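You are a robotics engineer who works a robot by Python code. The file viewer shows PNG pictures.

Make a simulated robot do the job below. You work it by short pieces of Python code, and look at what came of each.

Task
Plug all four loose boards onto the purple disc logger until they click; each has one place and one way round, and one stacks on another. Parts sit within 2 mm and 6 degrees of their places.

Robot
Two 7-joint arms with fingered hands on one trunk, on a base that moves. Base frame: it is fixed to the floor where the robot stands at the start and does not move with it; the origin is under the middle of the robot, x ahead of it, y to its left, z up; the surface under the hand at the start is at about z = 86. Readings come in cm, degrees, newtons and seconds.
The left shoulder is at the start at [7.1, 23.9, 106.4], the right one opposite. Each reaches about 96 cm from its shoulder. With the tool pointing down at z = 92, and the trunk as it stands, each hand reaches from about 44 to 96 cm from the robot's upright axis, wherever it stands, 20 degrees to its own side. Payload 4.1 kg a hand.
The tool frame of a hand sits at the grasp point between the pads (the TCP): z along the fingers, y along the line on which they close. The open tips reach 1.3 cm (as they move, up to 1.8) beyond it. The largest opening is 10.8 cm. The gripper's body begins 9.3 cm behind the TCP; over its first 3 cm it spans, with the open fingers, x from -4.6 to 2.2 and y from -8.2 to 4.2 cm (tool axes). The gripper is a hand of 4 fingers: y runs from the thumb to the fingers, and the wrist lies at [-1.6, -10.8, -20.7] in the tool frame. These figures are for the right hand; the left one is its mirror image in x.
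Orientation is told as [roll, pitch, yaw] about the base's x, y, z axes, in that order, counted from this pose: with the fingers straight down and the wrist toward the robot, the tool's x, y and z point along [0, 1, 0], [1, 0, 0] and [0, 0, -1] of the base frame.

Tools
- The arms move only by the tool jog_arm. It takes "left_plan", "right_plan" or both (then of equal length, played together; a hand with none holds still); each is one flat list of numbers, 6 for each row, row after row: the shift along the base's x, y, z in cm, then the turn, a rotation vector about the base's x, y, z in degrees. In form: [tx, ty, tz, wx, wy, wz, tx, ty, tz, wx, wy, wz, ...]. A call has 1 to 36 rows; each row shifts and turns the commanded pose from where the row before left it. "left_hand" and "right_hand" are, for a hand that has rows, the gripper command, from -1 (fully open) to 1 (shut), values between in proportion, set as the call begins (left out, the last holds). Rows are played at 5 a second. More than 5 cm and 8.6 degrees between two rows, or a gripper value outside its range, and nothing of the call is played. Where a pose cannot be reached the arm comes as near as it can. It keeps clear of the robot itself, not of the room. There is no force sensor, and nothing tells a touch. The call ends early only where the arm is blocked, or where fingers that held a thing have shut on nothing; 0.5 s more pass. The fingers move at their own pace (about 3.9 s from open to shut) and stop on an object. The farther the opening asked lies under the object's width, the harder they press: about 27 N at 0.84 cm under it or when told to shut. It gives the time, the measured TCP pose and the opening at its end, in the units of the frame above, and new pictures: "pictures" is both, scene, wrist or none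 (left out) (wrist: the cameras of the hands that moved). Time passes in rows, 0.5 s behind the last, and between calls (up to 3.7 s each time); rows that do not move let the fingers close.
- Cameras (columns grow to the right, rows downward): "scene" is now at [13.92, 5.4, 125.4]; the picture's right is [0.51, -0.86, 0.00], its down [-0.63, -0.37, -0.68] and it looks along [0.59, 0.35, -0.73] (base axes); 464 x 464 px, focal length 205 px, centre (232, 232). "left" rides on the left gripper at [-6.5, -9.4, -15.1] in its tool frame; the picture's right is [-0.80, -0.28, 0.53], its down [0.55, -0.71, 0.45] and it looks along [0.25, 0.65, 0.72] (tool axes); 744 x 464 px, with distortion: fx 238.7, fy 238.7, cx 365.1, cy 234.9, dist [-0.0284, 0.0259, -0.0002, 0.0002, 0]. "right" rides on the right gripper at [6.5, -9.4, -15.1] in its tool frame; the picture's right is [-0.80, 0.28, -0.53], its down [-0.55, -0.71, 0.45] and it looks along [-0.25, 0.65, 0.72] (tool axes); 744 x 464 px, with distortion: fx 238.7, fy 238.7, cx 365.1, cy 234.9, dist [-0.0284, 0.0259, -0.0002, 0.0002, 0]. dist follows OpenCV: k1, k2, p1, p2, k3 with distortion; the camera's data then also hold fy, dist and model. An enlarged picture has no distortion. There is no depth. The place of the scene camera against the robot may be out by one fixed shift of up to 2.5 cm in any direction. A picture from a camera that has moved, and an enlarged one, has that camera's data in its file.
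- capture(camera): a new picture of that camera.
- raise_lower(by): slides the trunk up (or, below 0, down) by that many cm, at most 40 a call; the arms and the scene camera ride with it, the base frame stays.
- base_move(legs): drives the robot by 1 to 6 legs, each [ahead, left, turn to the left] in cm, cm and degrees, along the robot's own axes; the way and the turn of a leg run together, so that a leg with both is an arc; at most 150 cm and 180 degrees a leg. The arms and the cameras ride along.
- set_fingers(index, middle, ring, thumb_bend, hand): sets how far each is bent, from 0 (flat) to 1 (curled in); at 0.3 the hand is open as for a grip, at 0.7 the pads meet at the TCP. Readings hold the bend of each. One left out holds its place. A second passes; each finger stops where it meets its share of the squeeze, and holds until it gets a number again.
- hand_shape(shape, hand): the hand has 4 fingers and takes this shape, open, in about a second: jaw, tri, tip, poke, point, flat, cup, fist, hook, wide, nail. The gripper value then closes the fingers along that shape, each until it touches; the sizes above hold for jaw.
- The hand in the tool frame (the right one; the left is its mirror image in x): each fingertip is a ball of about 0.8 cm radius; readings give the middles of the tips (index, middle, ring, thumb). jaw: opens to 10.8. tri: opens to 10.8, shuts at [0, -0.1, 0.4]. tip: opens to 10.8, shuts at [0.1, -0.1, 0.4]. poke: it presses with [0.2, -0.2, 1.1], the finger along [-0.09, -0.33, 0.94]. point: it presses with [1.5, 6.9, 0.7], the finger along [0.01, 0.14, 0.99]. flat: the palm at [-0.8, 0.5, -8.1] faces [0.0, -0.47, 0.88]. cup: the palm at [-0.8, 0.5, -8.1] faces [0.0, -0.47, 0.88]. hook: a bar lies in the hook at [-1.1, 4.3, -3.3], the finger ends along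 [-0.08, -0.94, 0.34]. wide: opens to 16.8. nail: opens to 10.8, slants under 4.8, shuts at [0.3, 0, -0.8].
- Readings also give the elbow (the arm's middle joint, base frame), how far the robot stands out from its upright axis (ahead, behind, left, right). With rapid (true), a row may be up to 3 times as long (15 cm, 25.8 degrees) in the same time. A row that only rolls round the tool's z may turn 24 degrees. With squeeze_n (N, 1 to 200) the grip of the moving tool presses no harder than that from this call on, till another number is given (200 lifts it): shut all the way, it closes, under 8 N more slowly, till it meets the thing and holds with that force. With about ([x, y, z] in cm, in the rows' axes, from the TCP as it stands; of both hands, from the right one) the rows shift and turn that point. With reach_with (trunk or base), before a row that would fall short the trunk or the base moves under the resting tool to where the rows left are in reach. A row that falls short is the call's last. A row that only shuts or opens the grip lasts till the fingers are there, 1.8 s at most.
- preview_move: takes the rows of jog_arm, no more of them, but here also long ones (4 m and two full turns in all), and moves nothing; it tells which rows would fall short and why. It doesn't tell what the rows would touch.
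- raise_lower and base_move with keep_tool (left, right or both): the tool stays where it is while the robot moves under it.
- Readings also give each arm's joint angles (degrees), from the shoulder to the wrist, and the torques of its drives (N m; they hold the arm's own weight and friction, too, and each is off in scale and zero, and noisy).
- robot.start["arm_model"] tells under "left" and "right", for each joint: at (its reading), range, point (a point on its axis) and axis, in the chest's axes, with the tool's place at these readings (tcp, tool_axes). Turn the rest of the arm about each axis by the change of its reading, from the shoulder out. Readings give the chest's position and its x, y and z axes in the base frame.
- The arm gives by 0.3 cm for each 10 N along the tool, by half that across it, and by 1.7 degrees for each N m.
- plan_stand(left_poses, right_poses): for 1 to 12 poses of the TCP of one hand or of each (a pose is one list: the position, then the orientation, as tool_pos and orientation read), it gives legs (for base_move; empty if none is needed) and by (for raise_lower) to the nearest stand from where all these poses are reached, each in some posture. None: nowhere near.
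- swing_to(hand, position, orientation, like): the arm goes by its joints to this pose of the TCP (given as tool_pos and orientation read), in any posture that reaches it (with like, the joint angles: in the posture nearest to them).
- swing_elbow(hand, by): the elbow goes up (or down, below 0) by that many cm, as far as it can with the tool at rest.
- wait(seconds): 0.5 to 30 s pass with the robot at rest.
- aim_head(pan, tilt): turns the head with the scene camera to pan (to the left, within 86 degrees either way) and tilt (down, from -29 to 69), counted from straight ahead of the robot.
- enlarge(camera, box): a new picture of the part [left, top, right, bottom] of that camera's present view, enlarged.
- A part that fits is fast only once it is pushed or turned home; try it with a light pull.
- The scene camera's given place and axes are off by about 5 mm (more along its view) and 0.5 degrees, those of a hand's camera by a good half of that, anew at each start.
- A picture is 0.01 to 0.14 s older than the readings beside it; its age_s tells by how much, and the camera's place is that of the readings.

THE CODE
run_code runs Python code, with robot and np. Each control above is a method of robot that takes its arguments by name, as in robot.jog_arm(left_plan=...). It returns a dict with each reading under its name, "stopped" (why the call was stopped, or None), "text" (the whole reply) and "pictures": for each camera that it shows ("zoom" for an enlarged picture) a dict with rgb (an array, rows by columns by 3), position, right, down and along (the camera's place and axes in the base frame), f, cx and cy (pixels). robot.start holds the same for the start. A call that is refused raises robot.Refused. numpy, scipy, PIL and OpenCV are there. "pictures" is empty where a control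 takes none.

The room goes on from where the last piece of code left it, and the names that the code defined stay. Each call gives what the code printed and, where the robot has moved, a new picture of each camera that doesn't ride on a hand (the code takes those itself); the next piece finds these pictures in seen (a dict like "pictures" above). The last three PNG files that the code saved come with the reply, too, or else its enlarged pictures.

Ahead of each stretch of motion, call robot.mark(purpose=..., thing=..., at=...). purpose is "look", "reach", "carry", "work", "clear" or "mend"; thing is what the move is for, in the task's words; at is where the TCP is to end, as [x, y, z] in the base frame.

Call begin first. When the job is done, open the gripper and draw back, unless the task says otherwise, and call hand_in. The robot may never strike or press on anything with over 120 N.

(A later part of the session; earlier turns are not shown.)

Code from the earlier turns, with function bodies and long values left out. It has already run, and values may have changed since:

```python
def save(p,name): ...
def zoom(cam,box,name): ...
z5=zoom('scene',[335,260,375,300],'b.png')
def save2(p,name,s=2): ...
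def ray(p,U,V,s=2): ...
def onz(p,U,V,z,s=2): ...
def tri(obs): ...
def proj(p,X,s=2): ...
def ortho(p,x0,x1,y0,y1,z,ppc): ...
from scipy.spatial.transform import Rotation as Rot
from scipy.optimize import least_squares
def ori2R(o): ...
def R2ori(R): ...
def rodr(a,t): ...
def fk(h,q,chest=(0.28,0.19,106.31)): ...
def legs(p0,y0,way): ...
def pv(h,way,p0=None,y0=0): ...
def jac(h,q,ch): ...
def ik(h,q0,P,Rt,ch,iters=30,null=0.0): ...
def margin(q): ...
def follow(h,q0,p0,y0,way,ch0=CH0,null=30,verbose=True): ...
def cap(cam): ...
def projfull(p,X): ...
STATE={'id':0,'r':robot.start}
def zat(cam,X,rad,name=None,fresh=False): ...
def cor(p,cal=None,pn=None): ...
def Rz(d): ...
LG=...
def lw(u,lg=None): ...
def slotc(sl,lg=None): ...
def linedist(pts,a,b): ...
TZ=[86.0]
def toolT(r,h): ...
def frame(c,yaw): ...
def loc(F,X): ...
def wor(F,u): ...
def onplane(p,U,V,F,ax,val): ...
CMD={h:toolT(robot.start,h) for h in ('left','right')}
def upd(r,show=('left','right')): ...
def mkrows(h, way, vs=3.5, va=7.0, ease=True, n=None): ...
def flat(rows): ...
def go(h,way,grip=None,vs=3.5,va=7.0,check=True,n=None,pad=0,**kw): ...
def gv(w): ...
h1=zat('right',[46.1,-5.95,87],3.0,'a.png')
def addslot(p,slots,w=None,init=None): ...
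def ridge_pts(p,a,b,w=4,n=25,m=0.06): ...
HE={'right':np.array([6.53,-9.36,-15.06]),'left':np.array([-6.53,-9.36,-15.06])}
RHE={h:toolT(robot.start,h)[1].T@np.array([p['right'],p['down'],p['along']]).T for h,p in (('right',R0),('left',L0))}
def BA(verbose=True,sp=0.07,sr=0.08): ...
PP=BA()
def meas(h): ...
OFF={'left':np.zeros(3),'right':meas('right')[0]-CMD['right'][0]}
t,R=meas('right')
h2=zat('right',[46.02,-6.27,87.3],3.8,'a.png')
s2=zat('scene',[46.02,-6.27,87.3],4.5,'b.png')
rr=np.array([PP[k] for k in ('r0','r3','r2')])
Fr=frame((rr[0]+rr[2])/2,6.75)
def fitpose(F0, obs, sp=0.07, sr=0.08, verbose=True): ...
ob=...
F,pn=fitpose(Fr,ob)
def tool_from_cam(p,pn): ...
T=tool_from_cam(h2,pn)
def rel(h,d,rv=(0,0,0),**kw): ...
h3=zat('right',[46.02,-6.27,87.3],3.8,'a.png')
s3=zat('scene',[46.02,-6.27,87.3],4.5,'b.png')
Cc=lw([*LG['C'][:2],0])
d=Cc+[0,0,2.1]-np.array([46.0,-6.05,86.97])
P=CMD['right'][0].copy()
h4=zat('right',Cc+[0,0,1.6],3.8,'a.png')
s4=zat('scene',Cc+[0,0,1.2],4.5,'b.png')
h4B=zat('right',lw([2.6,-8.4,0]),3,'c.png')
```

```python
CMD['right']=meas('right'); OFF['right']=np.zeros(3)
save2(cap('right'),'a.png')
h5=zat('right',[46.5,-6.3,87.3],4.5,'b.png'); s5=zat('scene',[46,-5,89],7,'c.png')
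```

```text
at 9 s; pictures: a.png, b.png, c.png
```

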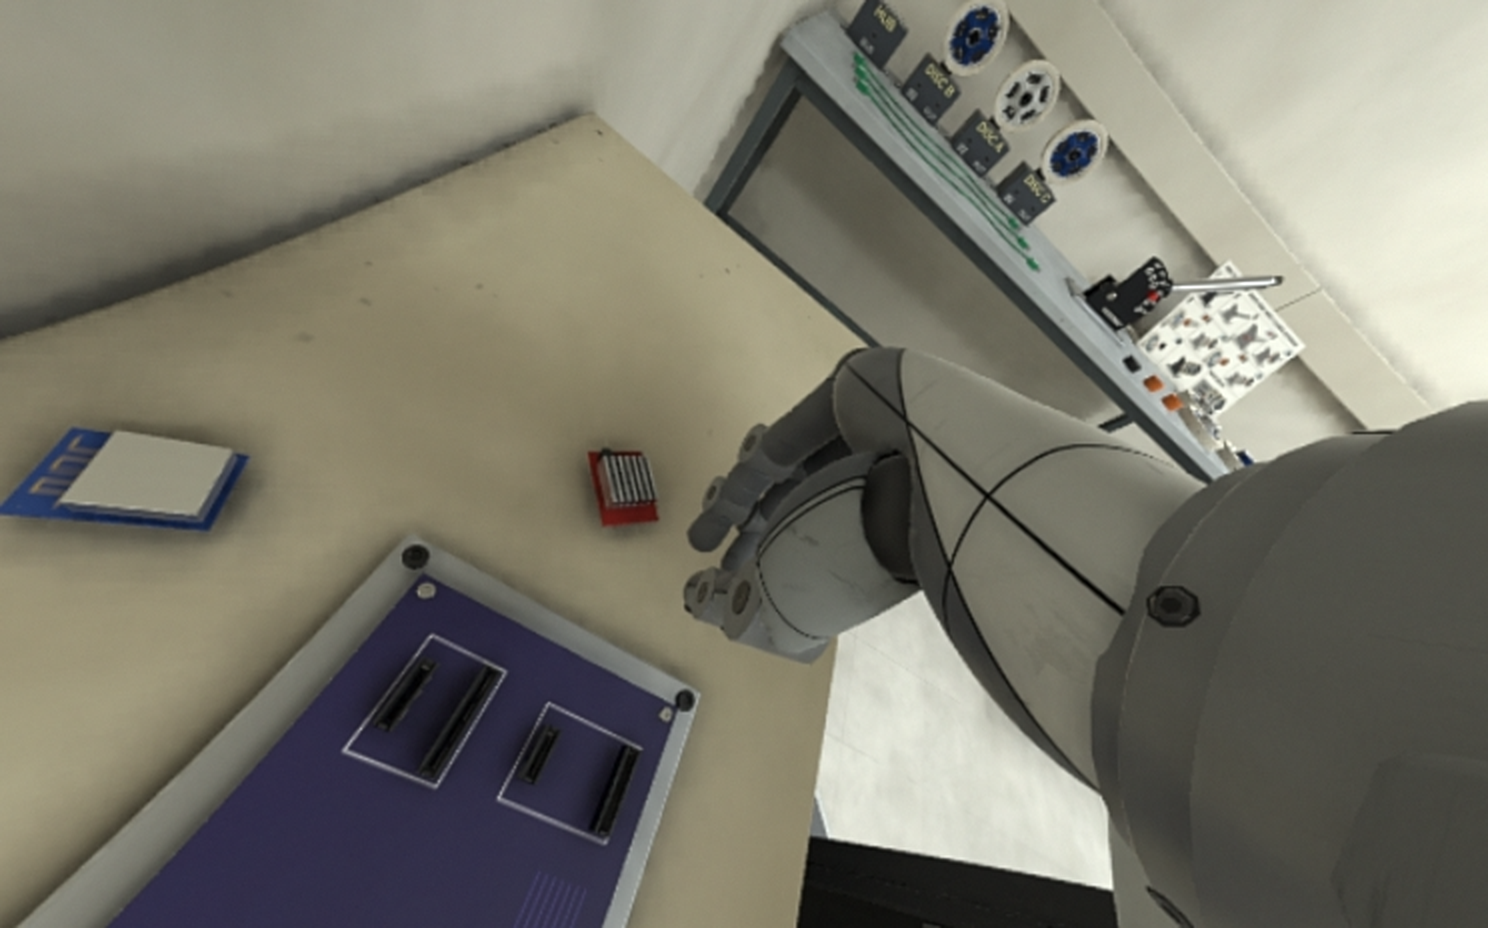

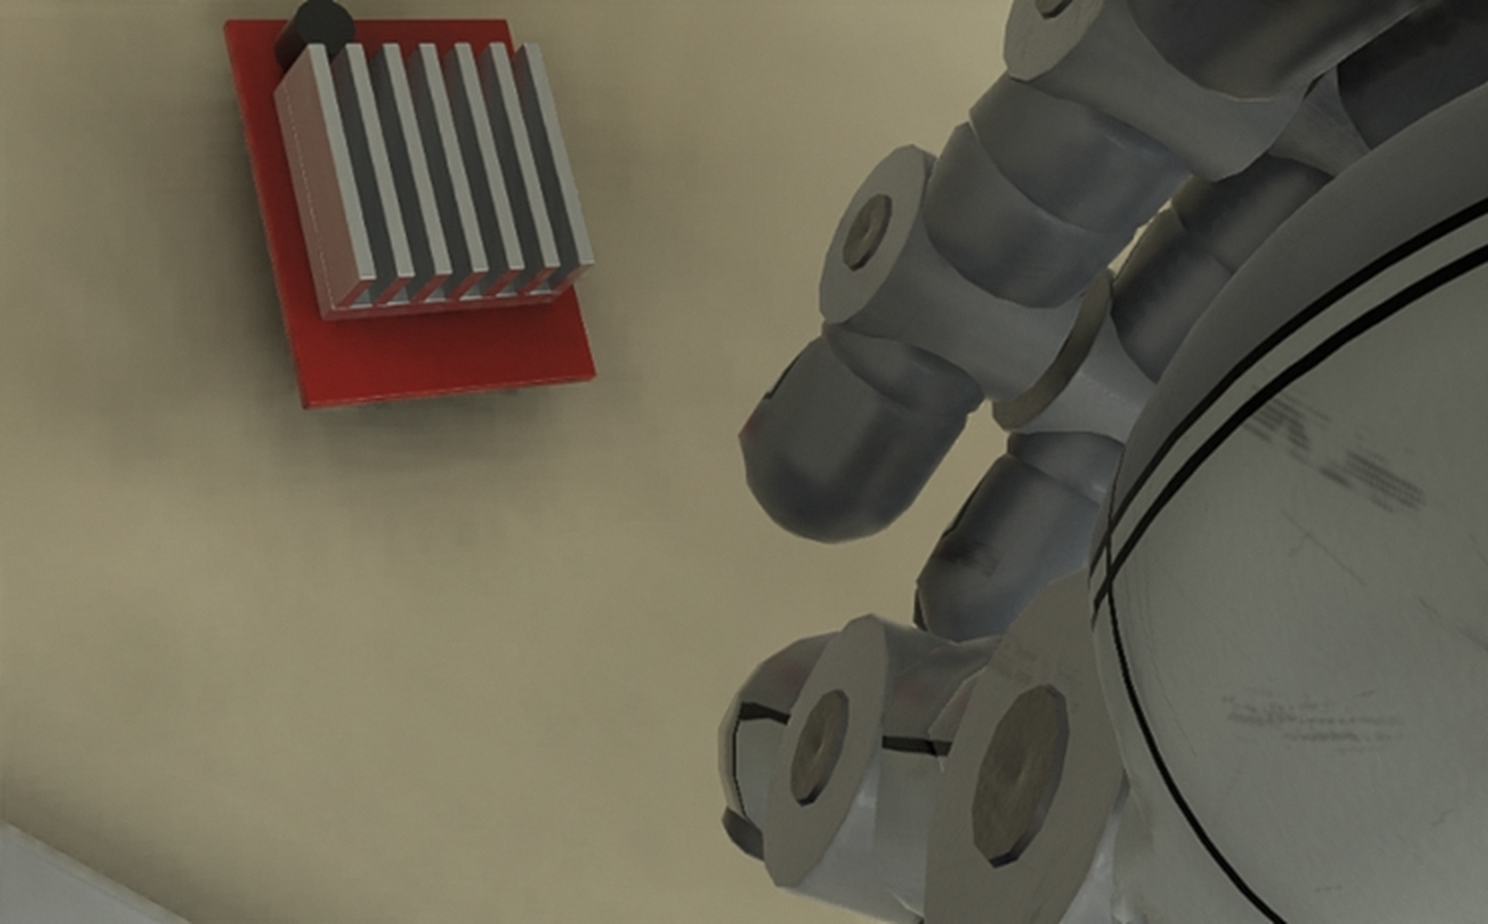

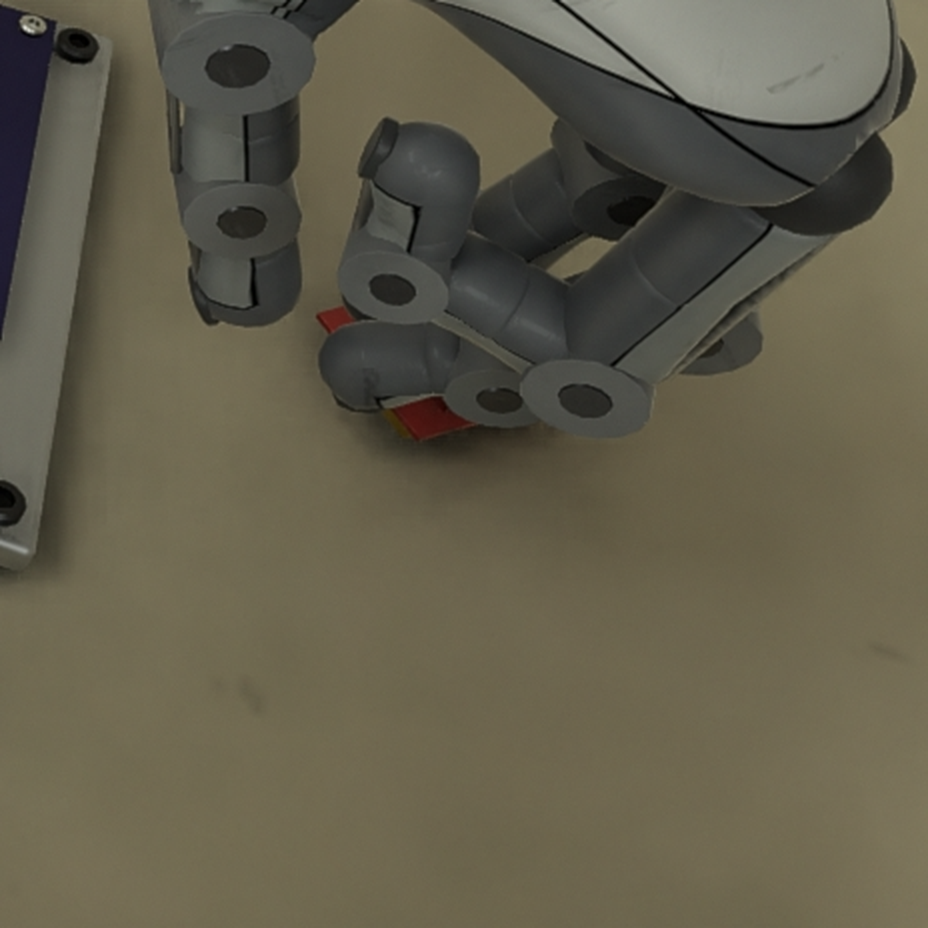

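```python
addslot(h4,'BC',w=10); addslot(h4B,'BC',w=12); addslot(s4,'BC',w=5)
PP=BA()
def fitflat(F0,obs,z=None):
    def un(x): return frame([x[0],x[1],z if z is not None else x[3]],x[2])
    y0=np.degrees(np.arctan2(F0[1][1,0],F0[1][0,0]))
    s=least_squares(lambda x:np.concatenate([proj(cor(p),wor(un(x),m))-[U,V] for p,m,U,V in obs]),[F0[0][0],F0[0][1],y0]+([] if z is not None else [F0[0][2]]))
    print(s.x,s.fun.round(1)); return un(s.x),s.x[2]
ob=[(h5,(2,1.5,0),225,20),(h5,(2,-1.5,0),506,20),(h5,(-2,1.5,0),305,404),(h5,(-2,-1.5,0),595,375),(h5,(1.2,1.2,1),308,45),(h5,(1.2,-1.2,1),540,44),(h5,(-1.2,1.2,1),361,279),(h5,(-1.2,-1.2,1),595,261)]
Fr,yr=fitflat(frame([49,-8,87],-40),ob,z=TZ[0]+0.87); _=fitflat(Fr,ob)
print(robot.preview_move(right_plan=flat(mkrows('right',[(Fr[0]+[0,0,4.5],yr-90),(Fr[0]+[0,0,1.0],yr-90)])[0]))['text'])
print(robot.preview_move(right_plan=flat(mkrows('right',[(Fr[0]+[0,0,4.5],yr+90),(Fr[0]+[0,0,1.0],yr+90)])[0]))['text'])
follow('right',STATE['r']['right_joint angles'],CMD['right'][0],-83,[(Fr[0]+[0,0,4.5],yr-90),(Fr[0]+[0,0,1.0],yr-90)]);
```

```text
[1, 4, 0, 14, 17, 23, 0, 23]
[11, 19, 0, 20, 24, 12, 0, 16]
[9, 16, 25, 25, 9, 19, 25, 25]
nfev 10 rms [0.07, 0.42, 0.5, 1.35]
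{'scene': array([ 0.316,  0.161, -1.026,  0.369,  0.136,  0.476]), 'left': array([-0.128, -0.065,  0.189,  0.304,  0.018,  0.268]), 'right': array([ 0.273, -0.23 , -0.442, -0.187,  0.027, -0.089])}
sd [0.1   0.076 0.08  0.073 0.098 0.089 0.12  0.096 0.105 0.107 0.097 0.111
 0.068 0.066 0.062 0.1   0.099 0.109 0.052 0.046 0.073 0.106]
{'pose': array([47.417, 13.367, 88.217,  6.505]), 'A': array([0.   , 0.   , 1.579, 3.189]), 'B': array([ 2.615, -8.428,  1.384,  1.78 ]), 'C': array([-2.603, -8.427,  1.981,  1.478])} table 86.1041221663798 0.07538580703928967
('left', 0) [-0.015 -0.008  0.01   0.029  0.002  0.026]
('right', 0) [ 0.025  0.002 -0.089 -0.031  0.043  0.012]
('right', 2) [ 0.032 -0.012  0.01  -0.031 -0.032  0.015]
('right', 5) [-0.026 -0.016  0.052  0.044 -0.008 -0.037]
('scene', 0) [ 0.008  0.012 -0.007  0.023 -0.007  0.005]
('scene', 2) [-0.012 -0.014  0.003 -0.011  0.004  0.004]
('scene', 5) [ 0.005  0.002  0.002 -0.002  0.006  0.003]
{('left', 0): array([-0.011,  0.003, -0.056]), ('right', 0): array([0.026, 0.03 , 0.011]), ('right', 2): array([ 0.013,  0.02 , -0.009])}
tipres [[0.02, 0.02], [-0.04, 0.02], [0.16, 0.03], [-0.02, -0.14], [-0.07, 0.08], [0.08, -0.12], [0.07, 0.03], [-0.15, 0.13], [-0.08, 0.02], [0.07, -0.03], [0.04, 0.06], [-0.03, -0.1]]
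[ 50.575  -6.667 -43.807] [ 1.9  0.2  0.1  0.7  2.4 -0.5  1.3  0.5 -0.2 -0.5 -3.  -0.6 -1.3 -1.
 -1.4  1.6]
[ 50.576  -6.631 -43.812  87.027] [ 1.5 -0.3  0.3  0.3  2.1  0.   1.7  1.  -0.4 -1.  -2.7 -1.  -1.5 -0.8
 -0.9  1.8]
every row is in reach
right fingertips at the last pose, as now bent (base frame): [[50.4, -8.2, 87.5], [49.4, -6.6, 87.6], [49.1, -4.2, 94.0], [51.5, -5.7, 87.7]]
every row is in reach
right fingertips at the last pose, as now bent (base frame): [[50.7, -5.2, 87.5], [51.7, -6.7, 87.6], [51.9, -9.1, 94.0], [49.6, -7.6, 87.7]]
   [50.575 -6.667 91.474] -133.80682658517136 [ 119.   31. -120.   84.  -43.   95.    7.] m 19 elbow [ 43. -24. 127.]
   [50.575 -6.667 87.974] -133.80682658517136 [ 115.   29. -120.   84.  -45.   93.    8.] m 21 elbow [ 44. -24. 125.]
at 9 s; pictures: scene
```

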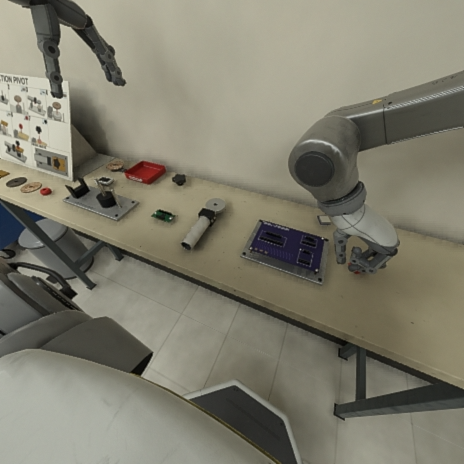

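```python
G=wor(Fr,[0.03,0,0.98])
robot.mark(purpose='mend',thing='red board',at=[float(v) for v in G.round(1)])
r=go('right',[(G+[0,0,3.2],yr-90),(G,yr-90)],grip=gv(4.0),vs=1.3)
h6=zat('right',Fr[0]+[0,0,.4],3.8,'a.png'); s6=zat('scene',Fr[0]+[0,0,.4],4.5,'b.png')
```

```text
t 12.3 stopped None chest [0.46, 0.3, 106.39] base [0.06, 0.17, -0.2]
right [50.66, -6.65, 88.03] [-0.1, 0.0, -133.9] w 3.75 cmd [50.597 -6.688 87.954] [   0.       0.    -133.807]
  tips [[0.92, 2.74, 0.38], [-0.88, 2.88, 0.34], [-2.72, -0.74, -6.0], [-0.2, -2.71, 0.28]] bend [0.55, 0.55, 0.95, 0.56]
  q [109.6, 31.9, -111.2, 84.4, -51.7, 97.5, 12.9] tau [22.31, 7.8, 8.07, -4.99, 1.21, 0.63, 0.17] elbow [44.92, -26.13, 122.49]
   right joints allow a turn about the tool's z of : [170.0, -180.0]
at 12 s; pictures: scene, a.png, b.png
```

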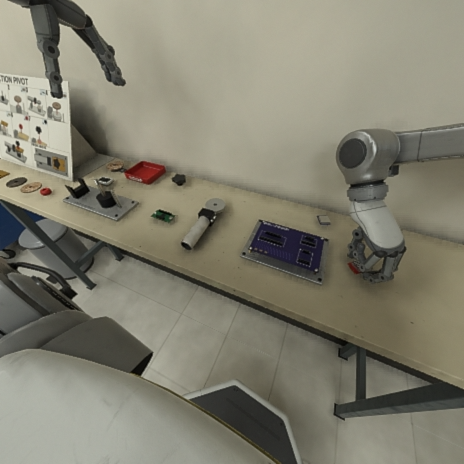

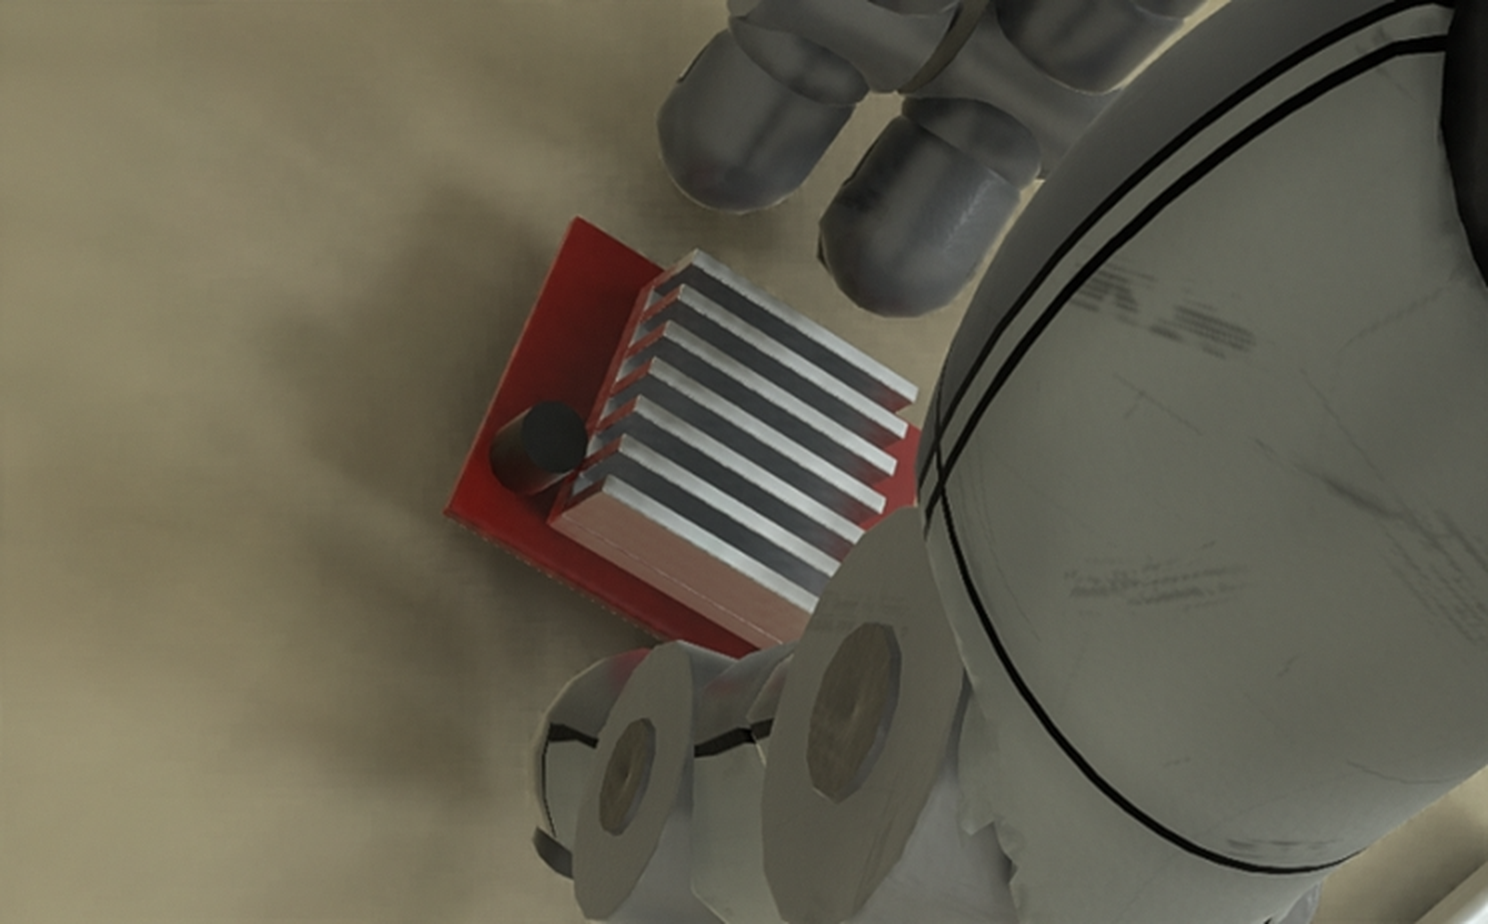

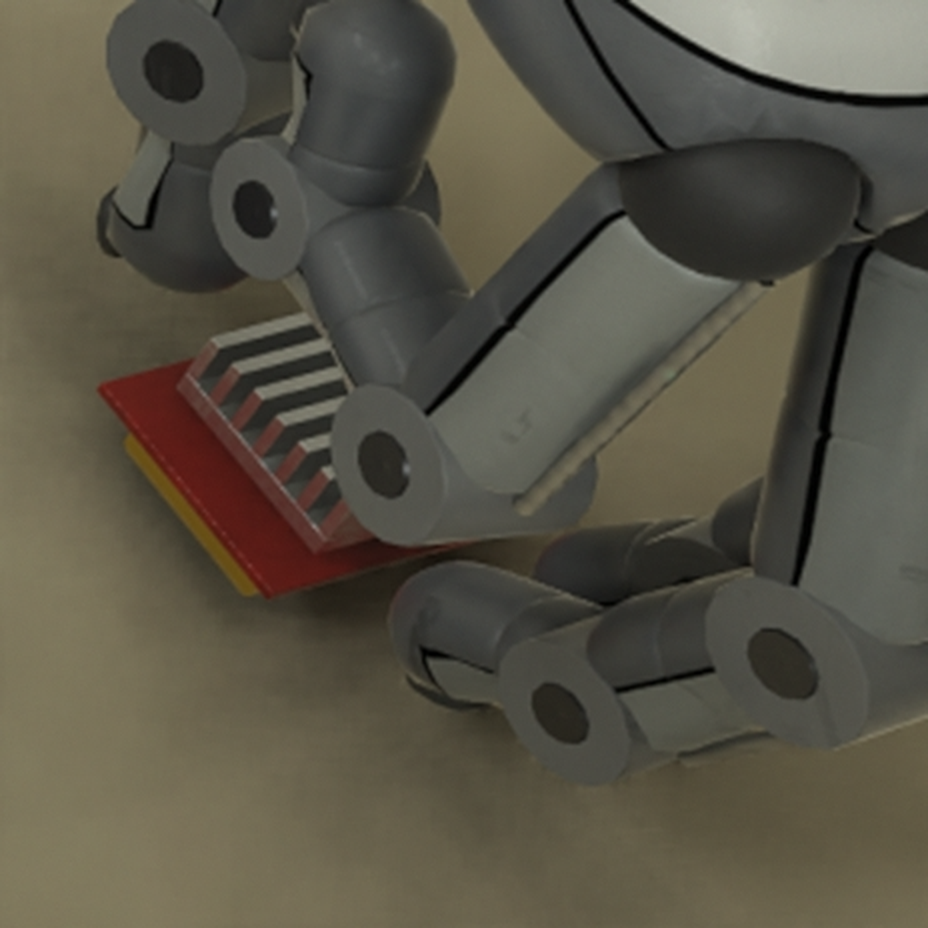

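```python
ob=[(h6,(2,-1.5,0),577,216),(h6,(2,1.5,0),444,510),(h6,(1.2,-1.2,1),696,249),(h6,(-1.2,-1.2,1),919,391),(h6,(1.2,1.2,1),602,489),
(s6,(-2,1.5,0),98,385),(s6,(-2,-1.5,0),272,592),(s6,(-1.2,1.2,1),207,341)]
F,pn=fitpose(Fr,ob); T=tool_from_cam(h6,pn); print(T[0],R2ori(T[1]))
print('tips in board',loc(F,wor(T,STATE['r']['right_fingertips'])))
print('middle by pictures',loc(F,tri([(cor(h6,None,pn),900,235),(cor(s6,None,pn),452,635)])[0]))
print('failed grip')
ob=[(h3,(2,-1.5,0),577,220),(h3,(2,1.5,0),435,507),(h3,(1.2,-1.2,1),693,262),(h3,(-1.2,-1.2,1),912,411),(h3,(1.2,1.2,1),597,487),
(s3,(-2,1.5,0),183,511),(s3,(-2,-1.5,0),465,616),(s3,(-1.2,1.2,1),256,421),(s3,(-1.2,-1.2,1),470,497)]
ob=[ob[i] for i in (0,1,4,5,6,7)]
F,pn=fitpose(frame([46,-6.2,87],7),ob); T=tool_from_cam(h3,pn); print(T[0],R2ori(T[1]))
print('tips in board',loc(F,wor(T,h3['r']['right_fingertips'])))
print('middle by pictures',loc(F,tri([(cor(h3,None,pn),897,345),(cor(s3,None,pn),515,515)])[0]))
```

```text
F [50.5   -6.582 87.011] [ -0.61    0.167 -43.629] px [ 0.7 -0.8  2.8 -0.9  0.3  0.3 -1.6 -1.4 -2.3  2.6  0.1 -0.5 -1.2  2.3
  1.  -2.3] {('right', 6): array([-0.009, -0.01 ,  0.042,  0.023, -0.003, -0.003]), ('scene', 6): array([-0.001, -0.004, -0.   ,  0.003, -0.   , -0.001])}
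[50.628 -6.674 88.025] [  -0.097   -0.158 -133.845]
tips in board [[ 1.064 -2.729  0.615]
 [-0.737 -2.863  0.651]
 [-2.571  0.714  7.018]
 [-0.036  2.724  0.756]]
middle by pictures [-0.826 -2.778  0.546]
failed grip
F [45.956 -6.005 87.12 ] [ 2.23  -0.712  5.234] px [-0.5 -0.9  2.4 -0.6 -1.9  1.7  1.1 -1.  -1.   0.9  0.2 -0.1] {('right', 4): array([-0.001,  0.039,  0.001, -0.008,  0.   , -0.002]), ('scene', 4): array([ 0.003, -0.002, -0.001,  0.001,  0.002, -0.001])}
[45.889 -6.254 88.214] [ -0.043  -0.24  -83.017]
tips in board [[ 0.797 -1.802  0.711]
 [-0.925 -1.732  0.761]
 [-2.767  0.786  7.333]
 [-0.294  1.615  0.828]]
middle by pictures [-0.945 -1.703  0.768]
at 12 s; pictures: none, as the robot has not moved
```

```python
def hold(h,n,grip=None,**kw):
    a={h+'_plan':[0.0]*(6*n)}
    if grip is not None: a[h+'_hand']=float(grip)
    return upd(robot.jog_arm(**a,**kw),(h,))
r=hold('right',6,grip=gv(1.7),squeeze_n=5)
h7=zat('right',Fr[0]+[0,0,.4],3.0,'a.png'); s7=zat('scene',Fr[0]+[0,0,.4],4.5,'b.png')
```

```text
t 14.6 stopped None chest [0.45, 0.3, 106.39] base [0.06, 0.17, -0.2]
right [50.49, -6.71, 88.03] [-0.1, 0.0, -133.9] w 2.08 cmd [50.597 -6.688 87.954] [   0.       0.    -133.807]
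  tips [[0.89, 1.79, 0.42], [-0.96, 1.81, 0.47], [-2.76, -0.63, -6.88], [-0.06, -1.86, 0.34]] bend [0.62, 0.63, 1.0, 0.63]
  q [109.6, 31.8, -111.1, 84.4, -51.7, 97.5, 12.9] tau [22.49, 8.79, 8.09, -5.7, 1.19, 0.77, 0.16] elbow [44.86, -26.24, 122.42]
   right joints allow a turn about the tool's z of : [170.0, -180.0]
at 15 s; pictures: scene, a.png, b.png
```

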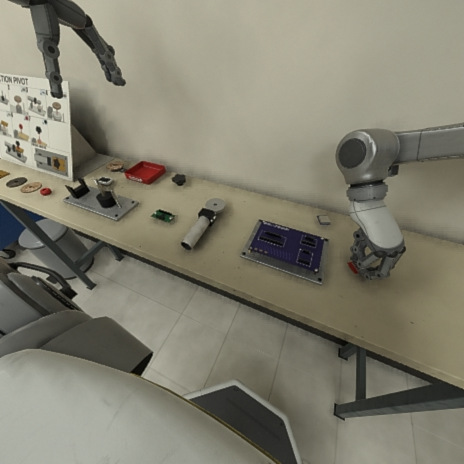

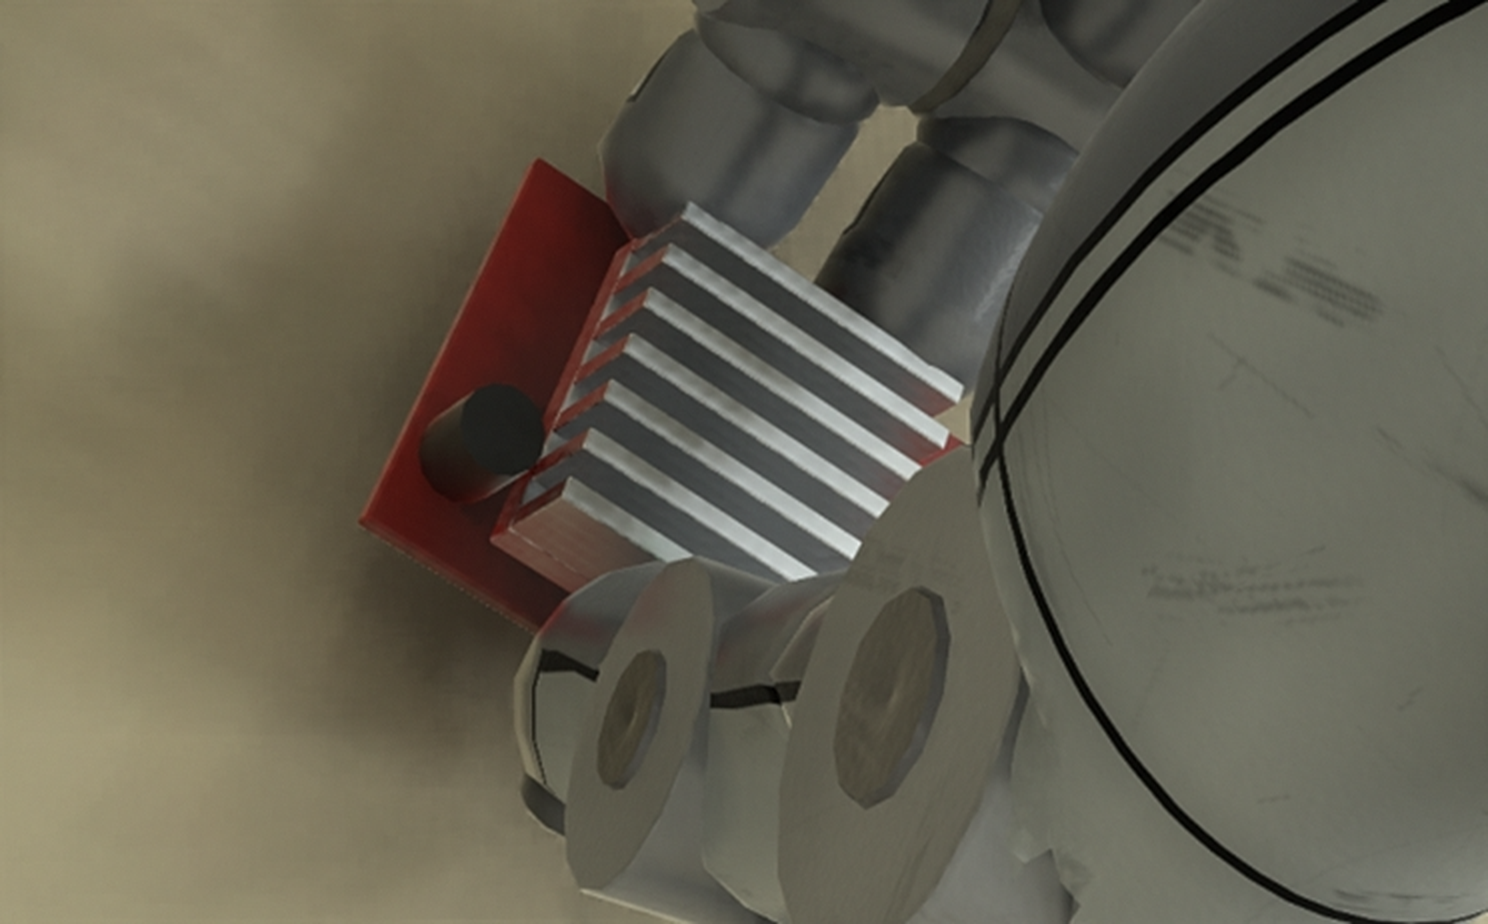

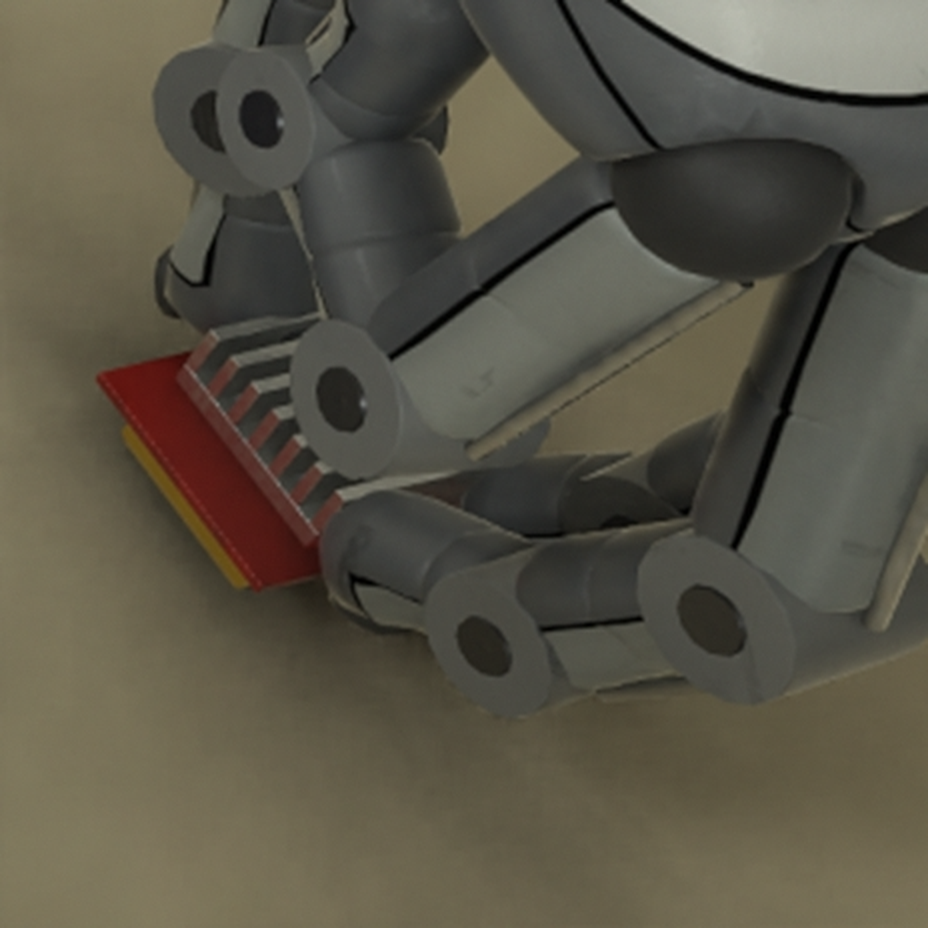

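```python
def zbox(cam,box,name=None):
    z=robot.enlarge(camera=cam,box=box)['pictures']['zoom']; z['cam']=cam; z['sid']=STATE['id']; z['r']={k:v for k,v in STATE['r'].items() if k!='pictures'}
    if name: save2(z,name)
    return z
HB=[300,245,400,330]
k0=zbox('right',HB,'a.png')
robot.mark(purpose='carry',thing='red board',at=[45.8,4.7,90.1])
r=rel('right',[0,0,0.8],n=2)
k1=zbox('right',HB,'b.png')
```

```text
t 15.5 stopped None chest [0.45, 0.3, 106.39] base [0.06, 0.17, -0.2]
right [50.75, -6.66, 88.69] [-0.1, 0.0, -133.9] w 2.25 cmd [50.597 -6.688 88.754] [   0.       0.    -133.807]
  tips [[0.89, 1.79, 0.42], [-0.96, 1.81, 0.47], [-2.76, -0.63, -6.88], [-0.06, -1.86, 0.34]] bend [0.62, 0.63, 1.0, 0.62]
  q [110.2, 32.1, -110.9, 84.2, -51.4, 98.2, 12.7] tau [21.53, 8.2, 7.92, -5.95, 1.11, 0.77, 0.09] elbow [44.85, -26.08, 122.77]
   right joints allow a turn about the tool's z of : [170.0, -180.0]
at 15 s; pictures: scene, a.png, b.png
```

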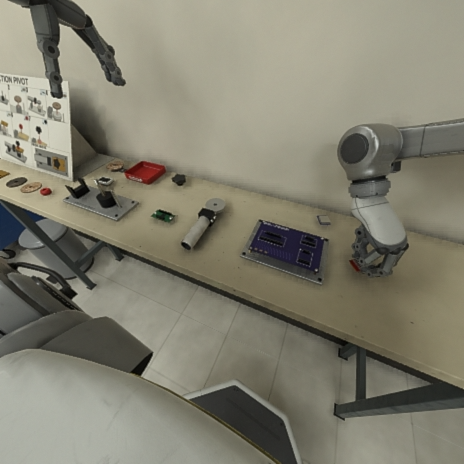

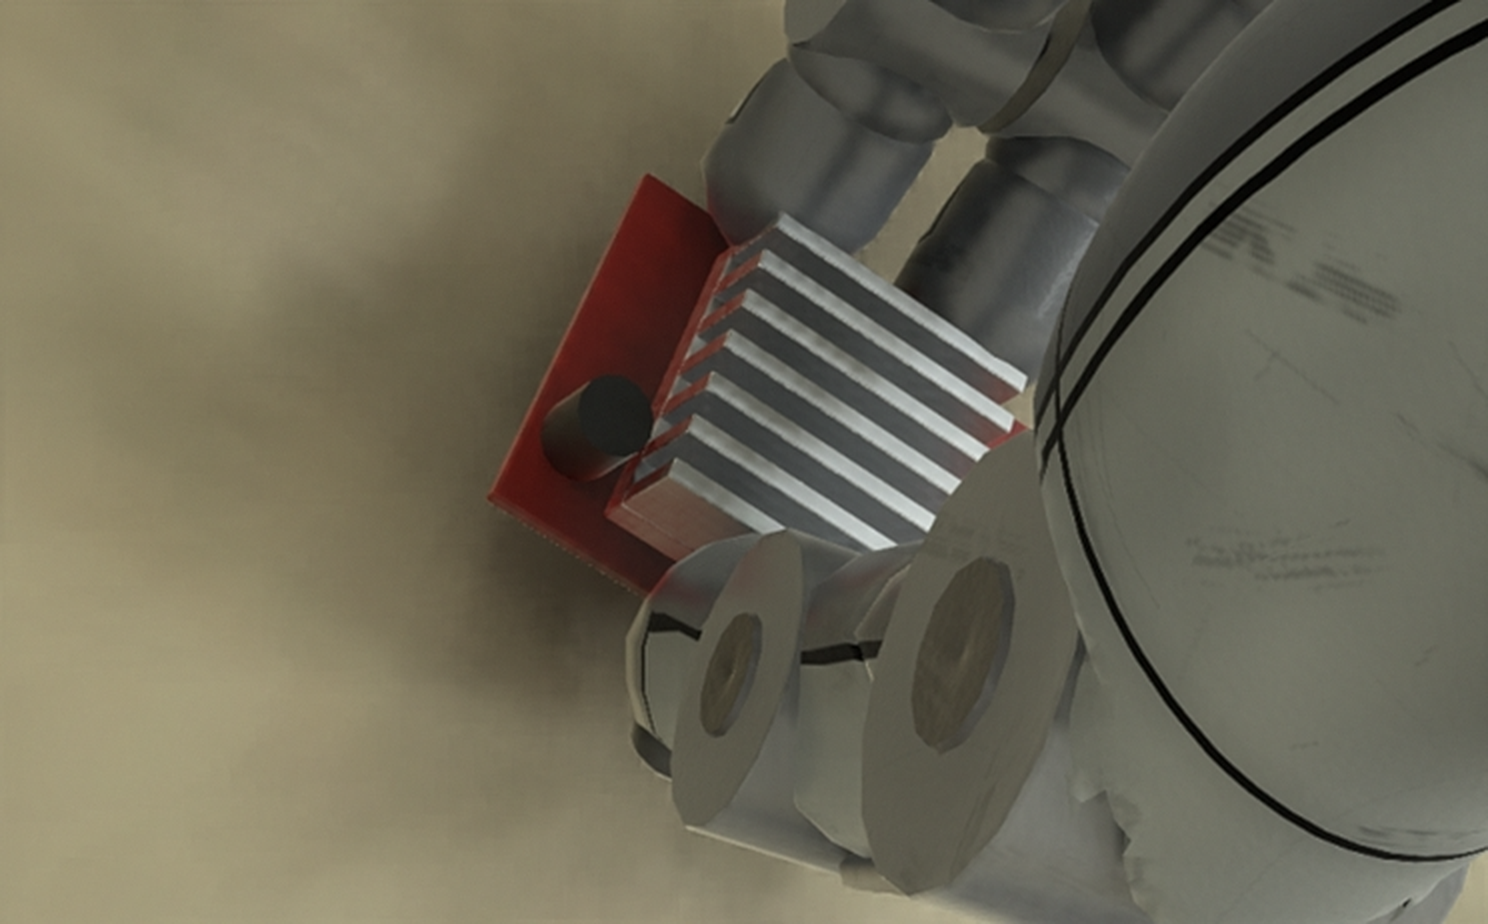

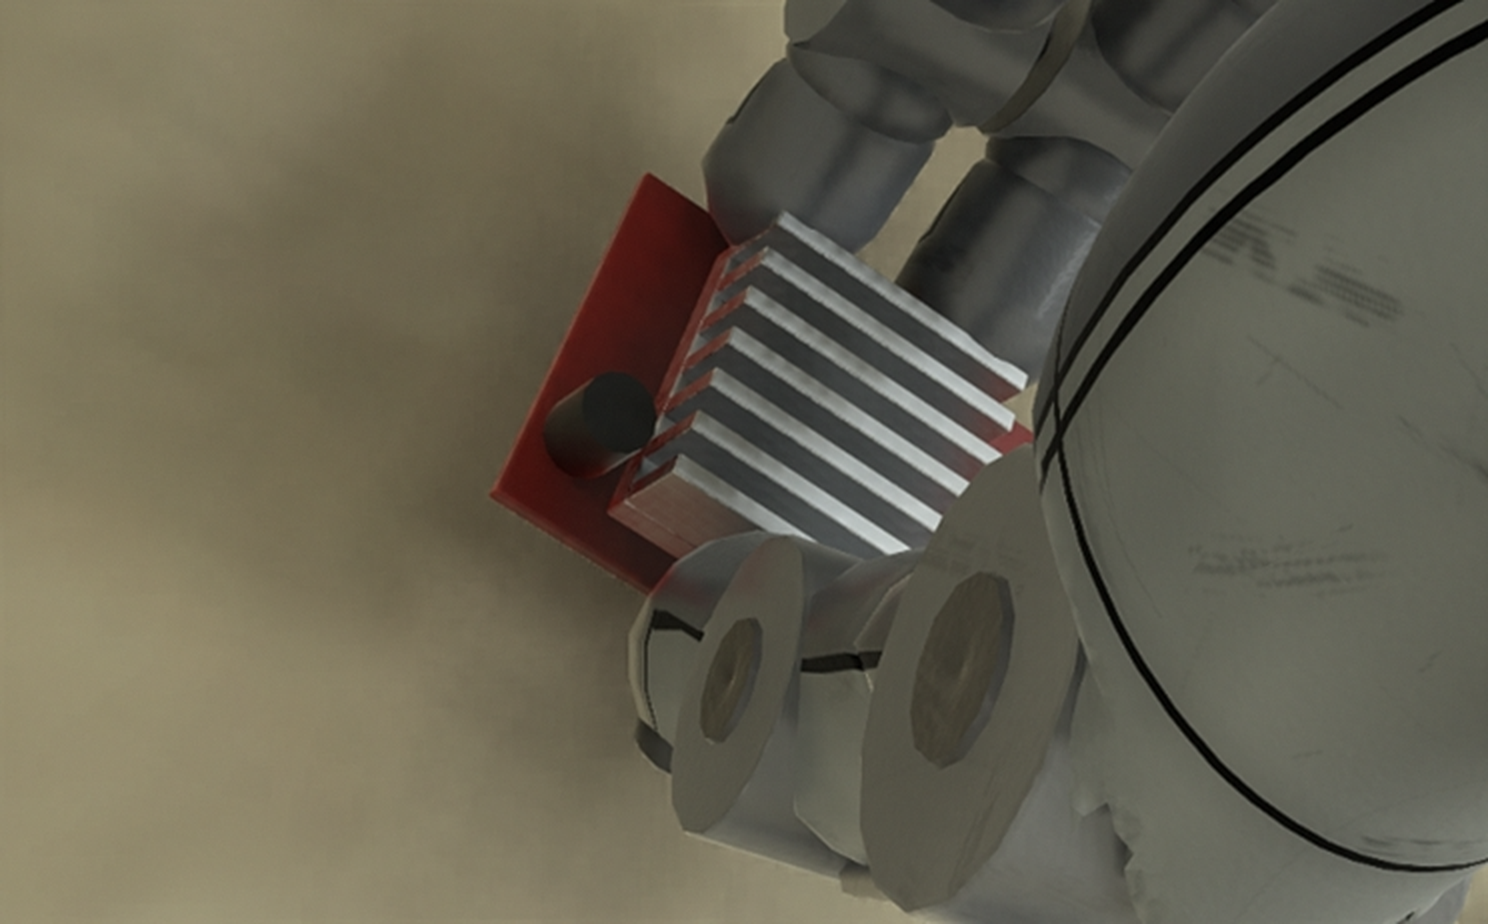

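```python
ob=[(k0,(2,-1.5,0),646,173),(k0,(2,1.5,0),487,495),(k0,(1.2,-1.2,1),781,212),(k0,(-1.2,-1.2,1),1028,378),(k0,(1.2,1.2,1),669,473),
(s7,(-2,1.5,0),96,374),(s7,(-2,-1.5,0),262,585),(s7,(-1.2,1.2,1),207,333)]
F,pn=fitpose(Fr,ob); T=tool_from_cam(k0,pn); print(T[0],R2ori(T[1]))
def inv(F): return (-F[1].T@F[0],F[1].T)
def mul(A,B): return (A[0]+A[1]@B[0],A[1]@B[1])
BT=mul(inv(T),F); print('board in tool',BT[0])
def slotF(sl,z): return frame(lw([*LG[sl][:2],z]),LG['pose'][3])
Tt=mul(slotF('C',2.05),inv(BT)); print(Tt[0],R2ori(Tt[1]))
P=CMD['right'][0].copy(); yw=R2ori(Tt[1])[2]
r=go('right',[(P+[0,0,1.6],-131),(P+[-1,2,3.2],-120),(Tt[0]+[0.4,-1.0,0.8],yw),(Tt[0],yw)],vs=1.5,va=5)
k2=zbox('right',HB,'a.png'); s8=zat('scene',Cc+[0,0,1.2],4.5,'b.png'); k2B=zat('right',lw([1.6,-8.4,0]),3.5,'c.png')
```

```text
F [50.545 -6.547 87.044] [  0.586  -0.229 -45.358] px [ 0.9 -0.9  4.8 -0.8 -0.7 -1.4 -1.9 -0.4 -3.2  3.3  1.  -0.6 -1.9  2.2
  1.  -2.2] {('right', 7): array([ 0.001,  0.008,  0.061,  0.021,  0.001, -0.006]), ('scene', 7): array([ 0.001, -0.005, -0.001,  0.005,  0.001, -0.002])}
[50.583 -6.606 88.017] [  -0.117   -0.131 -133.819]
board in tool [-0.066 -0.018  0.974]
[45.858  4.703 91.241] [ -0.362  -0.711 -81.956]
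t 18.8 stopped None chest [0.38, 0.3, 106.4] base [0.06, 0.17, -0.2]
right [45.91, 4.65, 91.25] [0.1, 0.1, -81.9] w 2.08 cmd [45.858  4.703 91.241] [  0.      0.    -81.956]
  tips [[0.95, 1.84, 0.41], [-0.96, 1.81, 0.47], [-2.76, -0.63, -6.88], [-0.06, -1.86, 0.34]] bend [0.63, 0.63, 1.0, 0.63]
  q [119.4, 18.3, -101.0, 90.3, -67.3, 99.4, -13.3] tau [18.36, 11.36, 8.0, -5.57, 0.78, 0.76, 0.12] elbow [42.73, -15.18, 126.28]
   right joints allow a turn about the tool's z of : [270.0, -150.0]
at 19 s; pictures: scene, a.png, b.png, c.png
```

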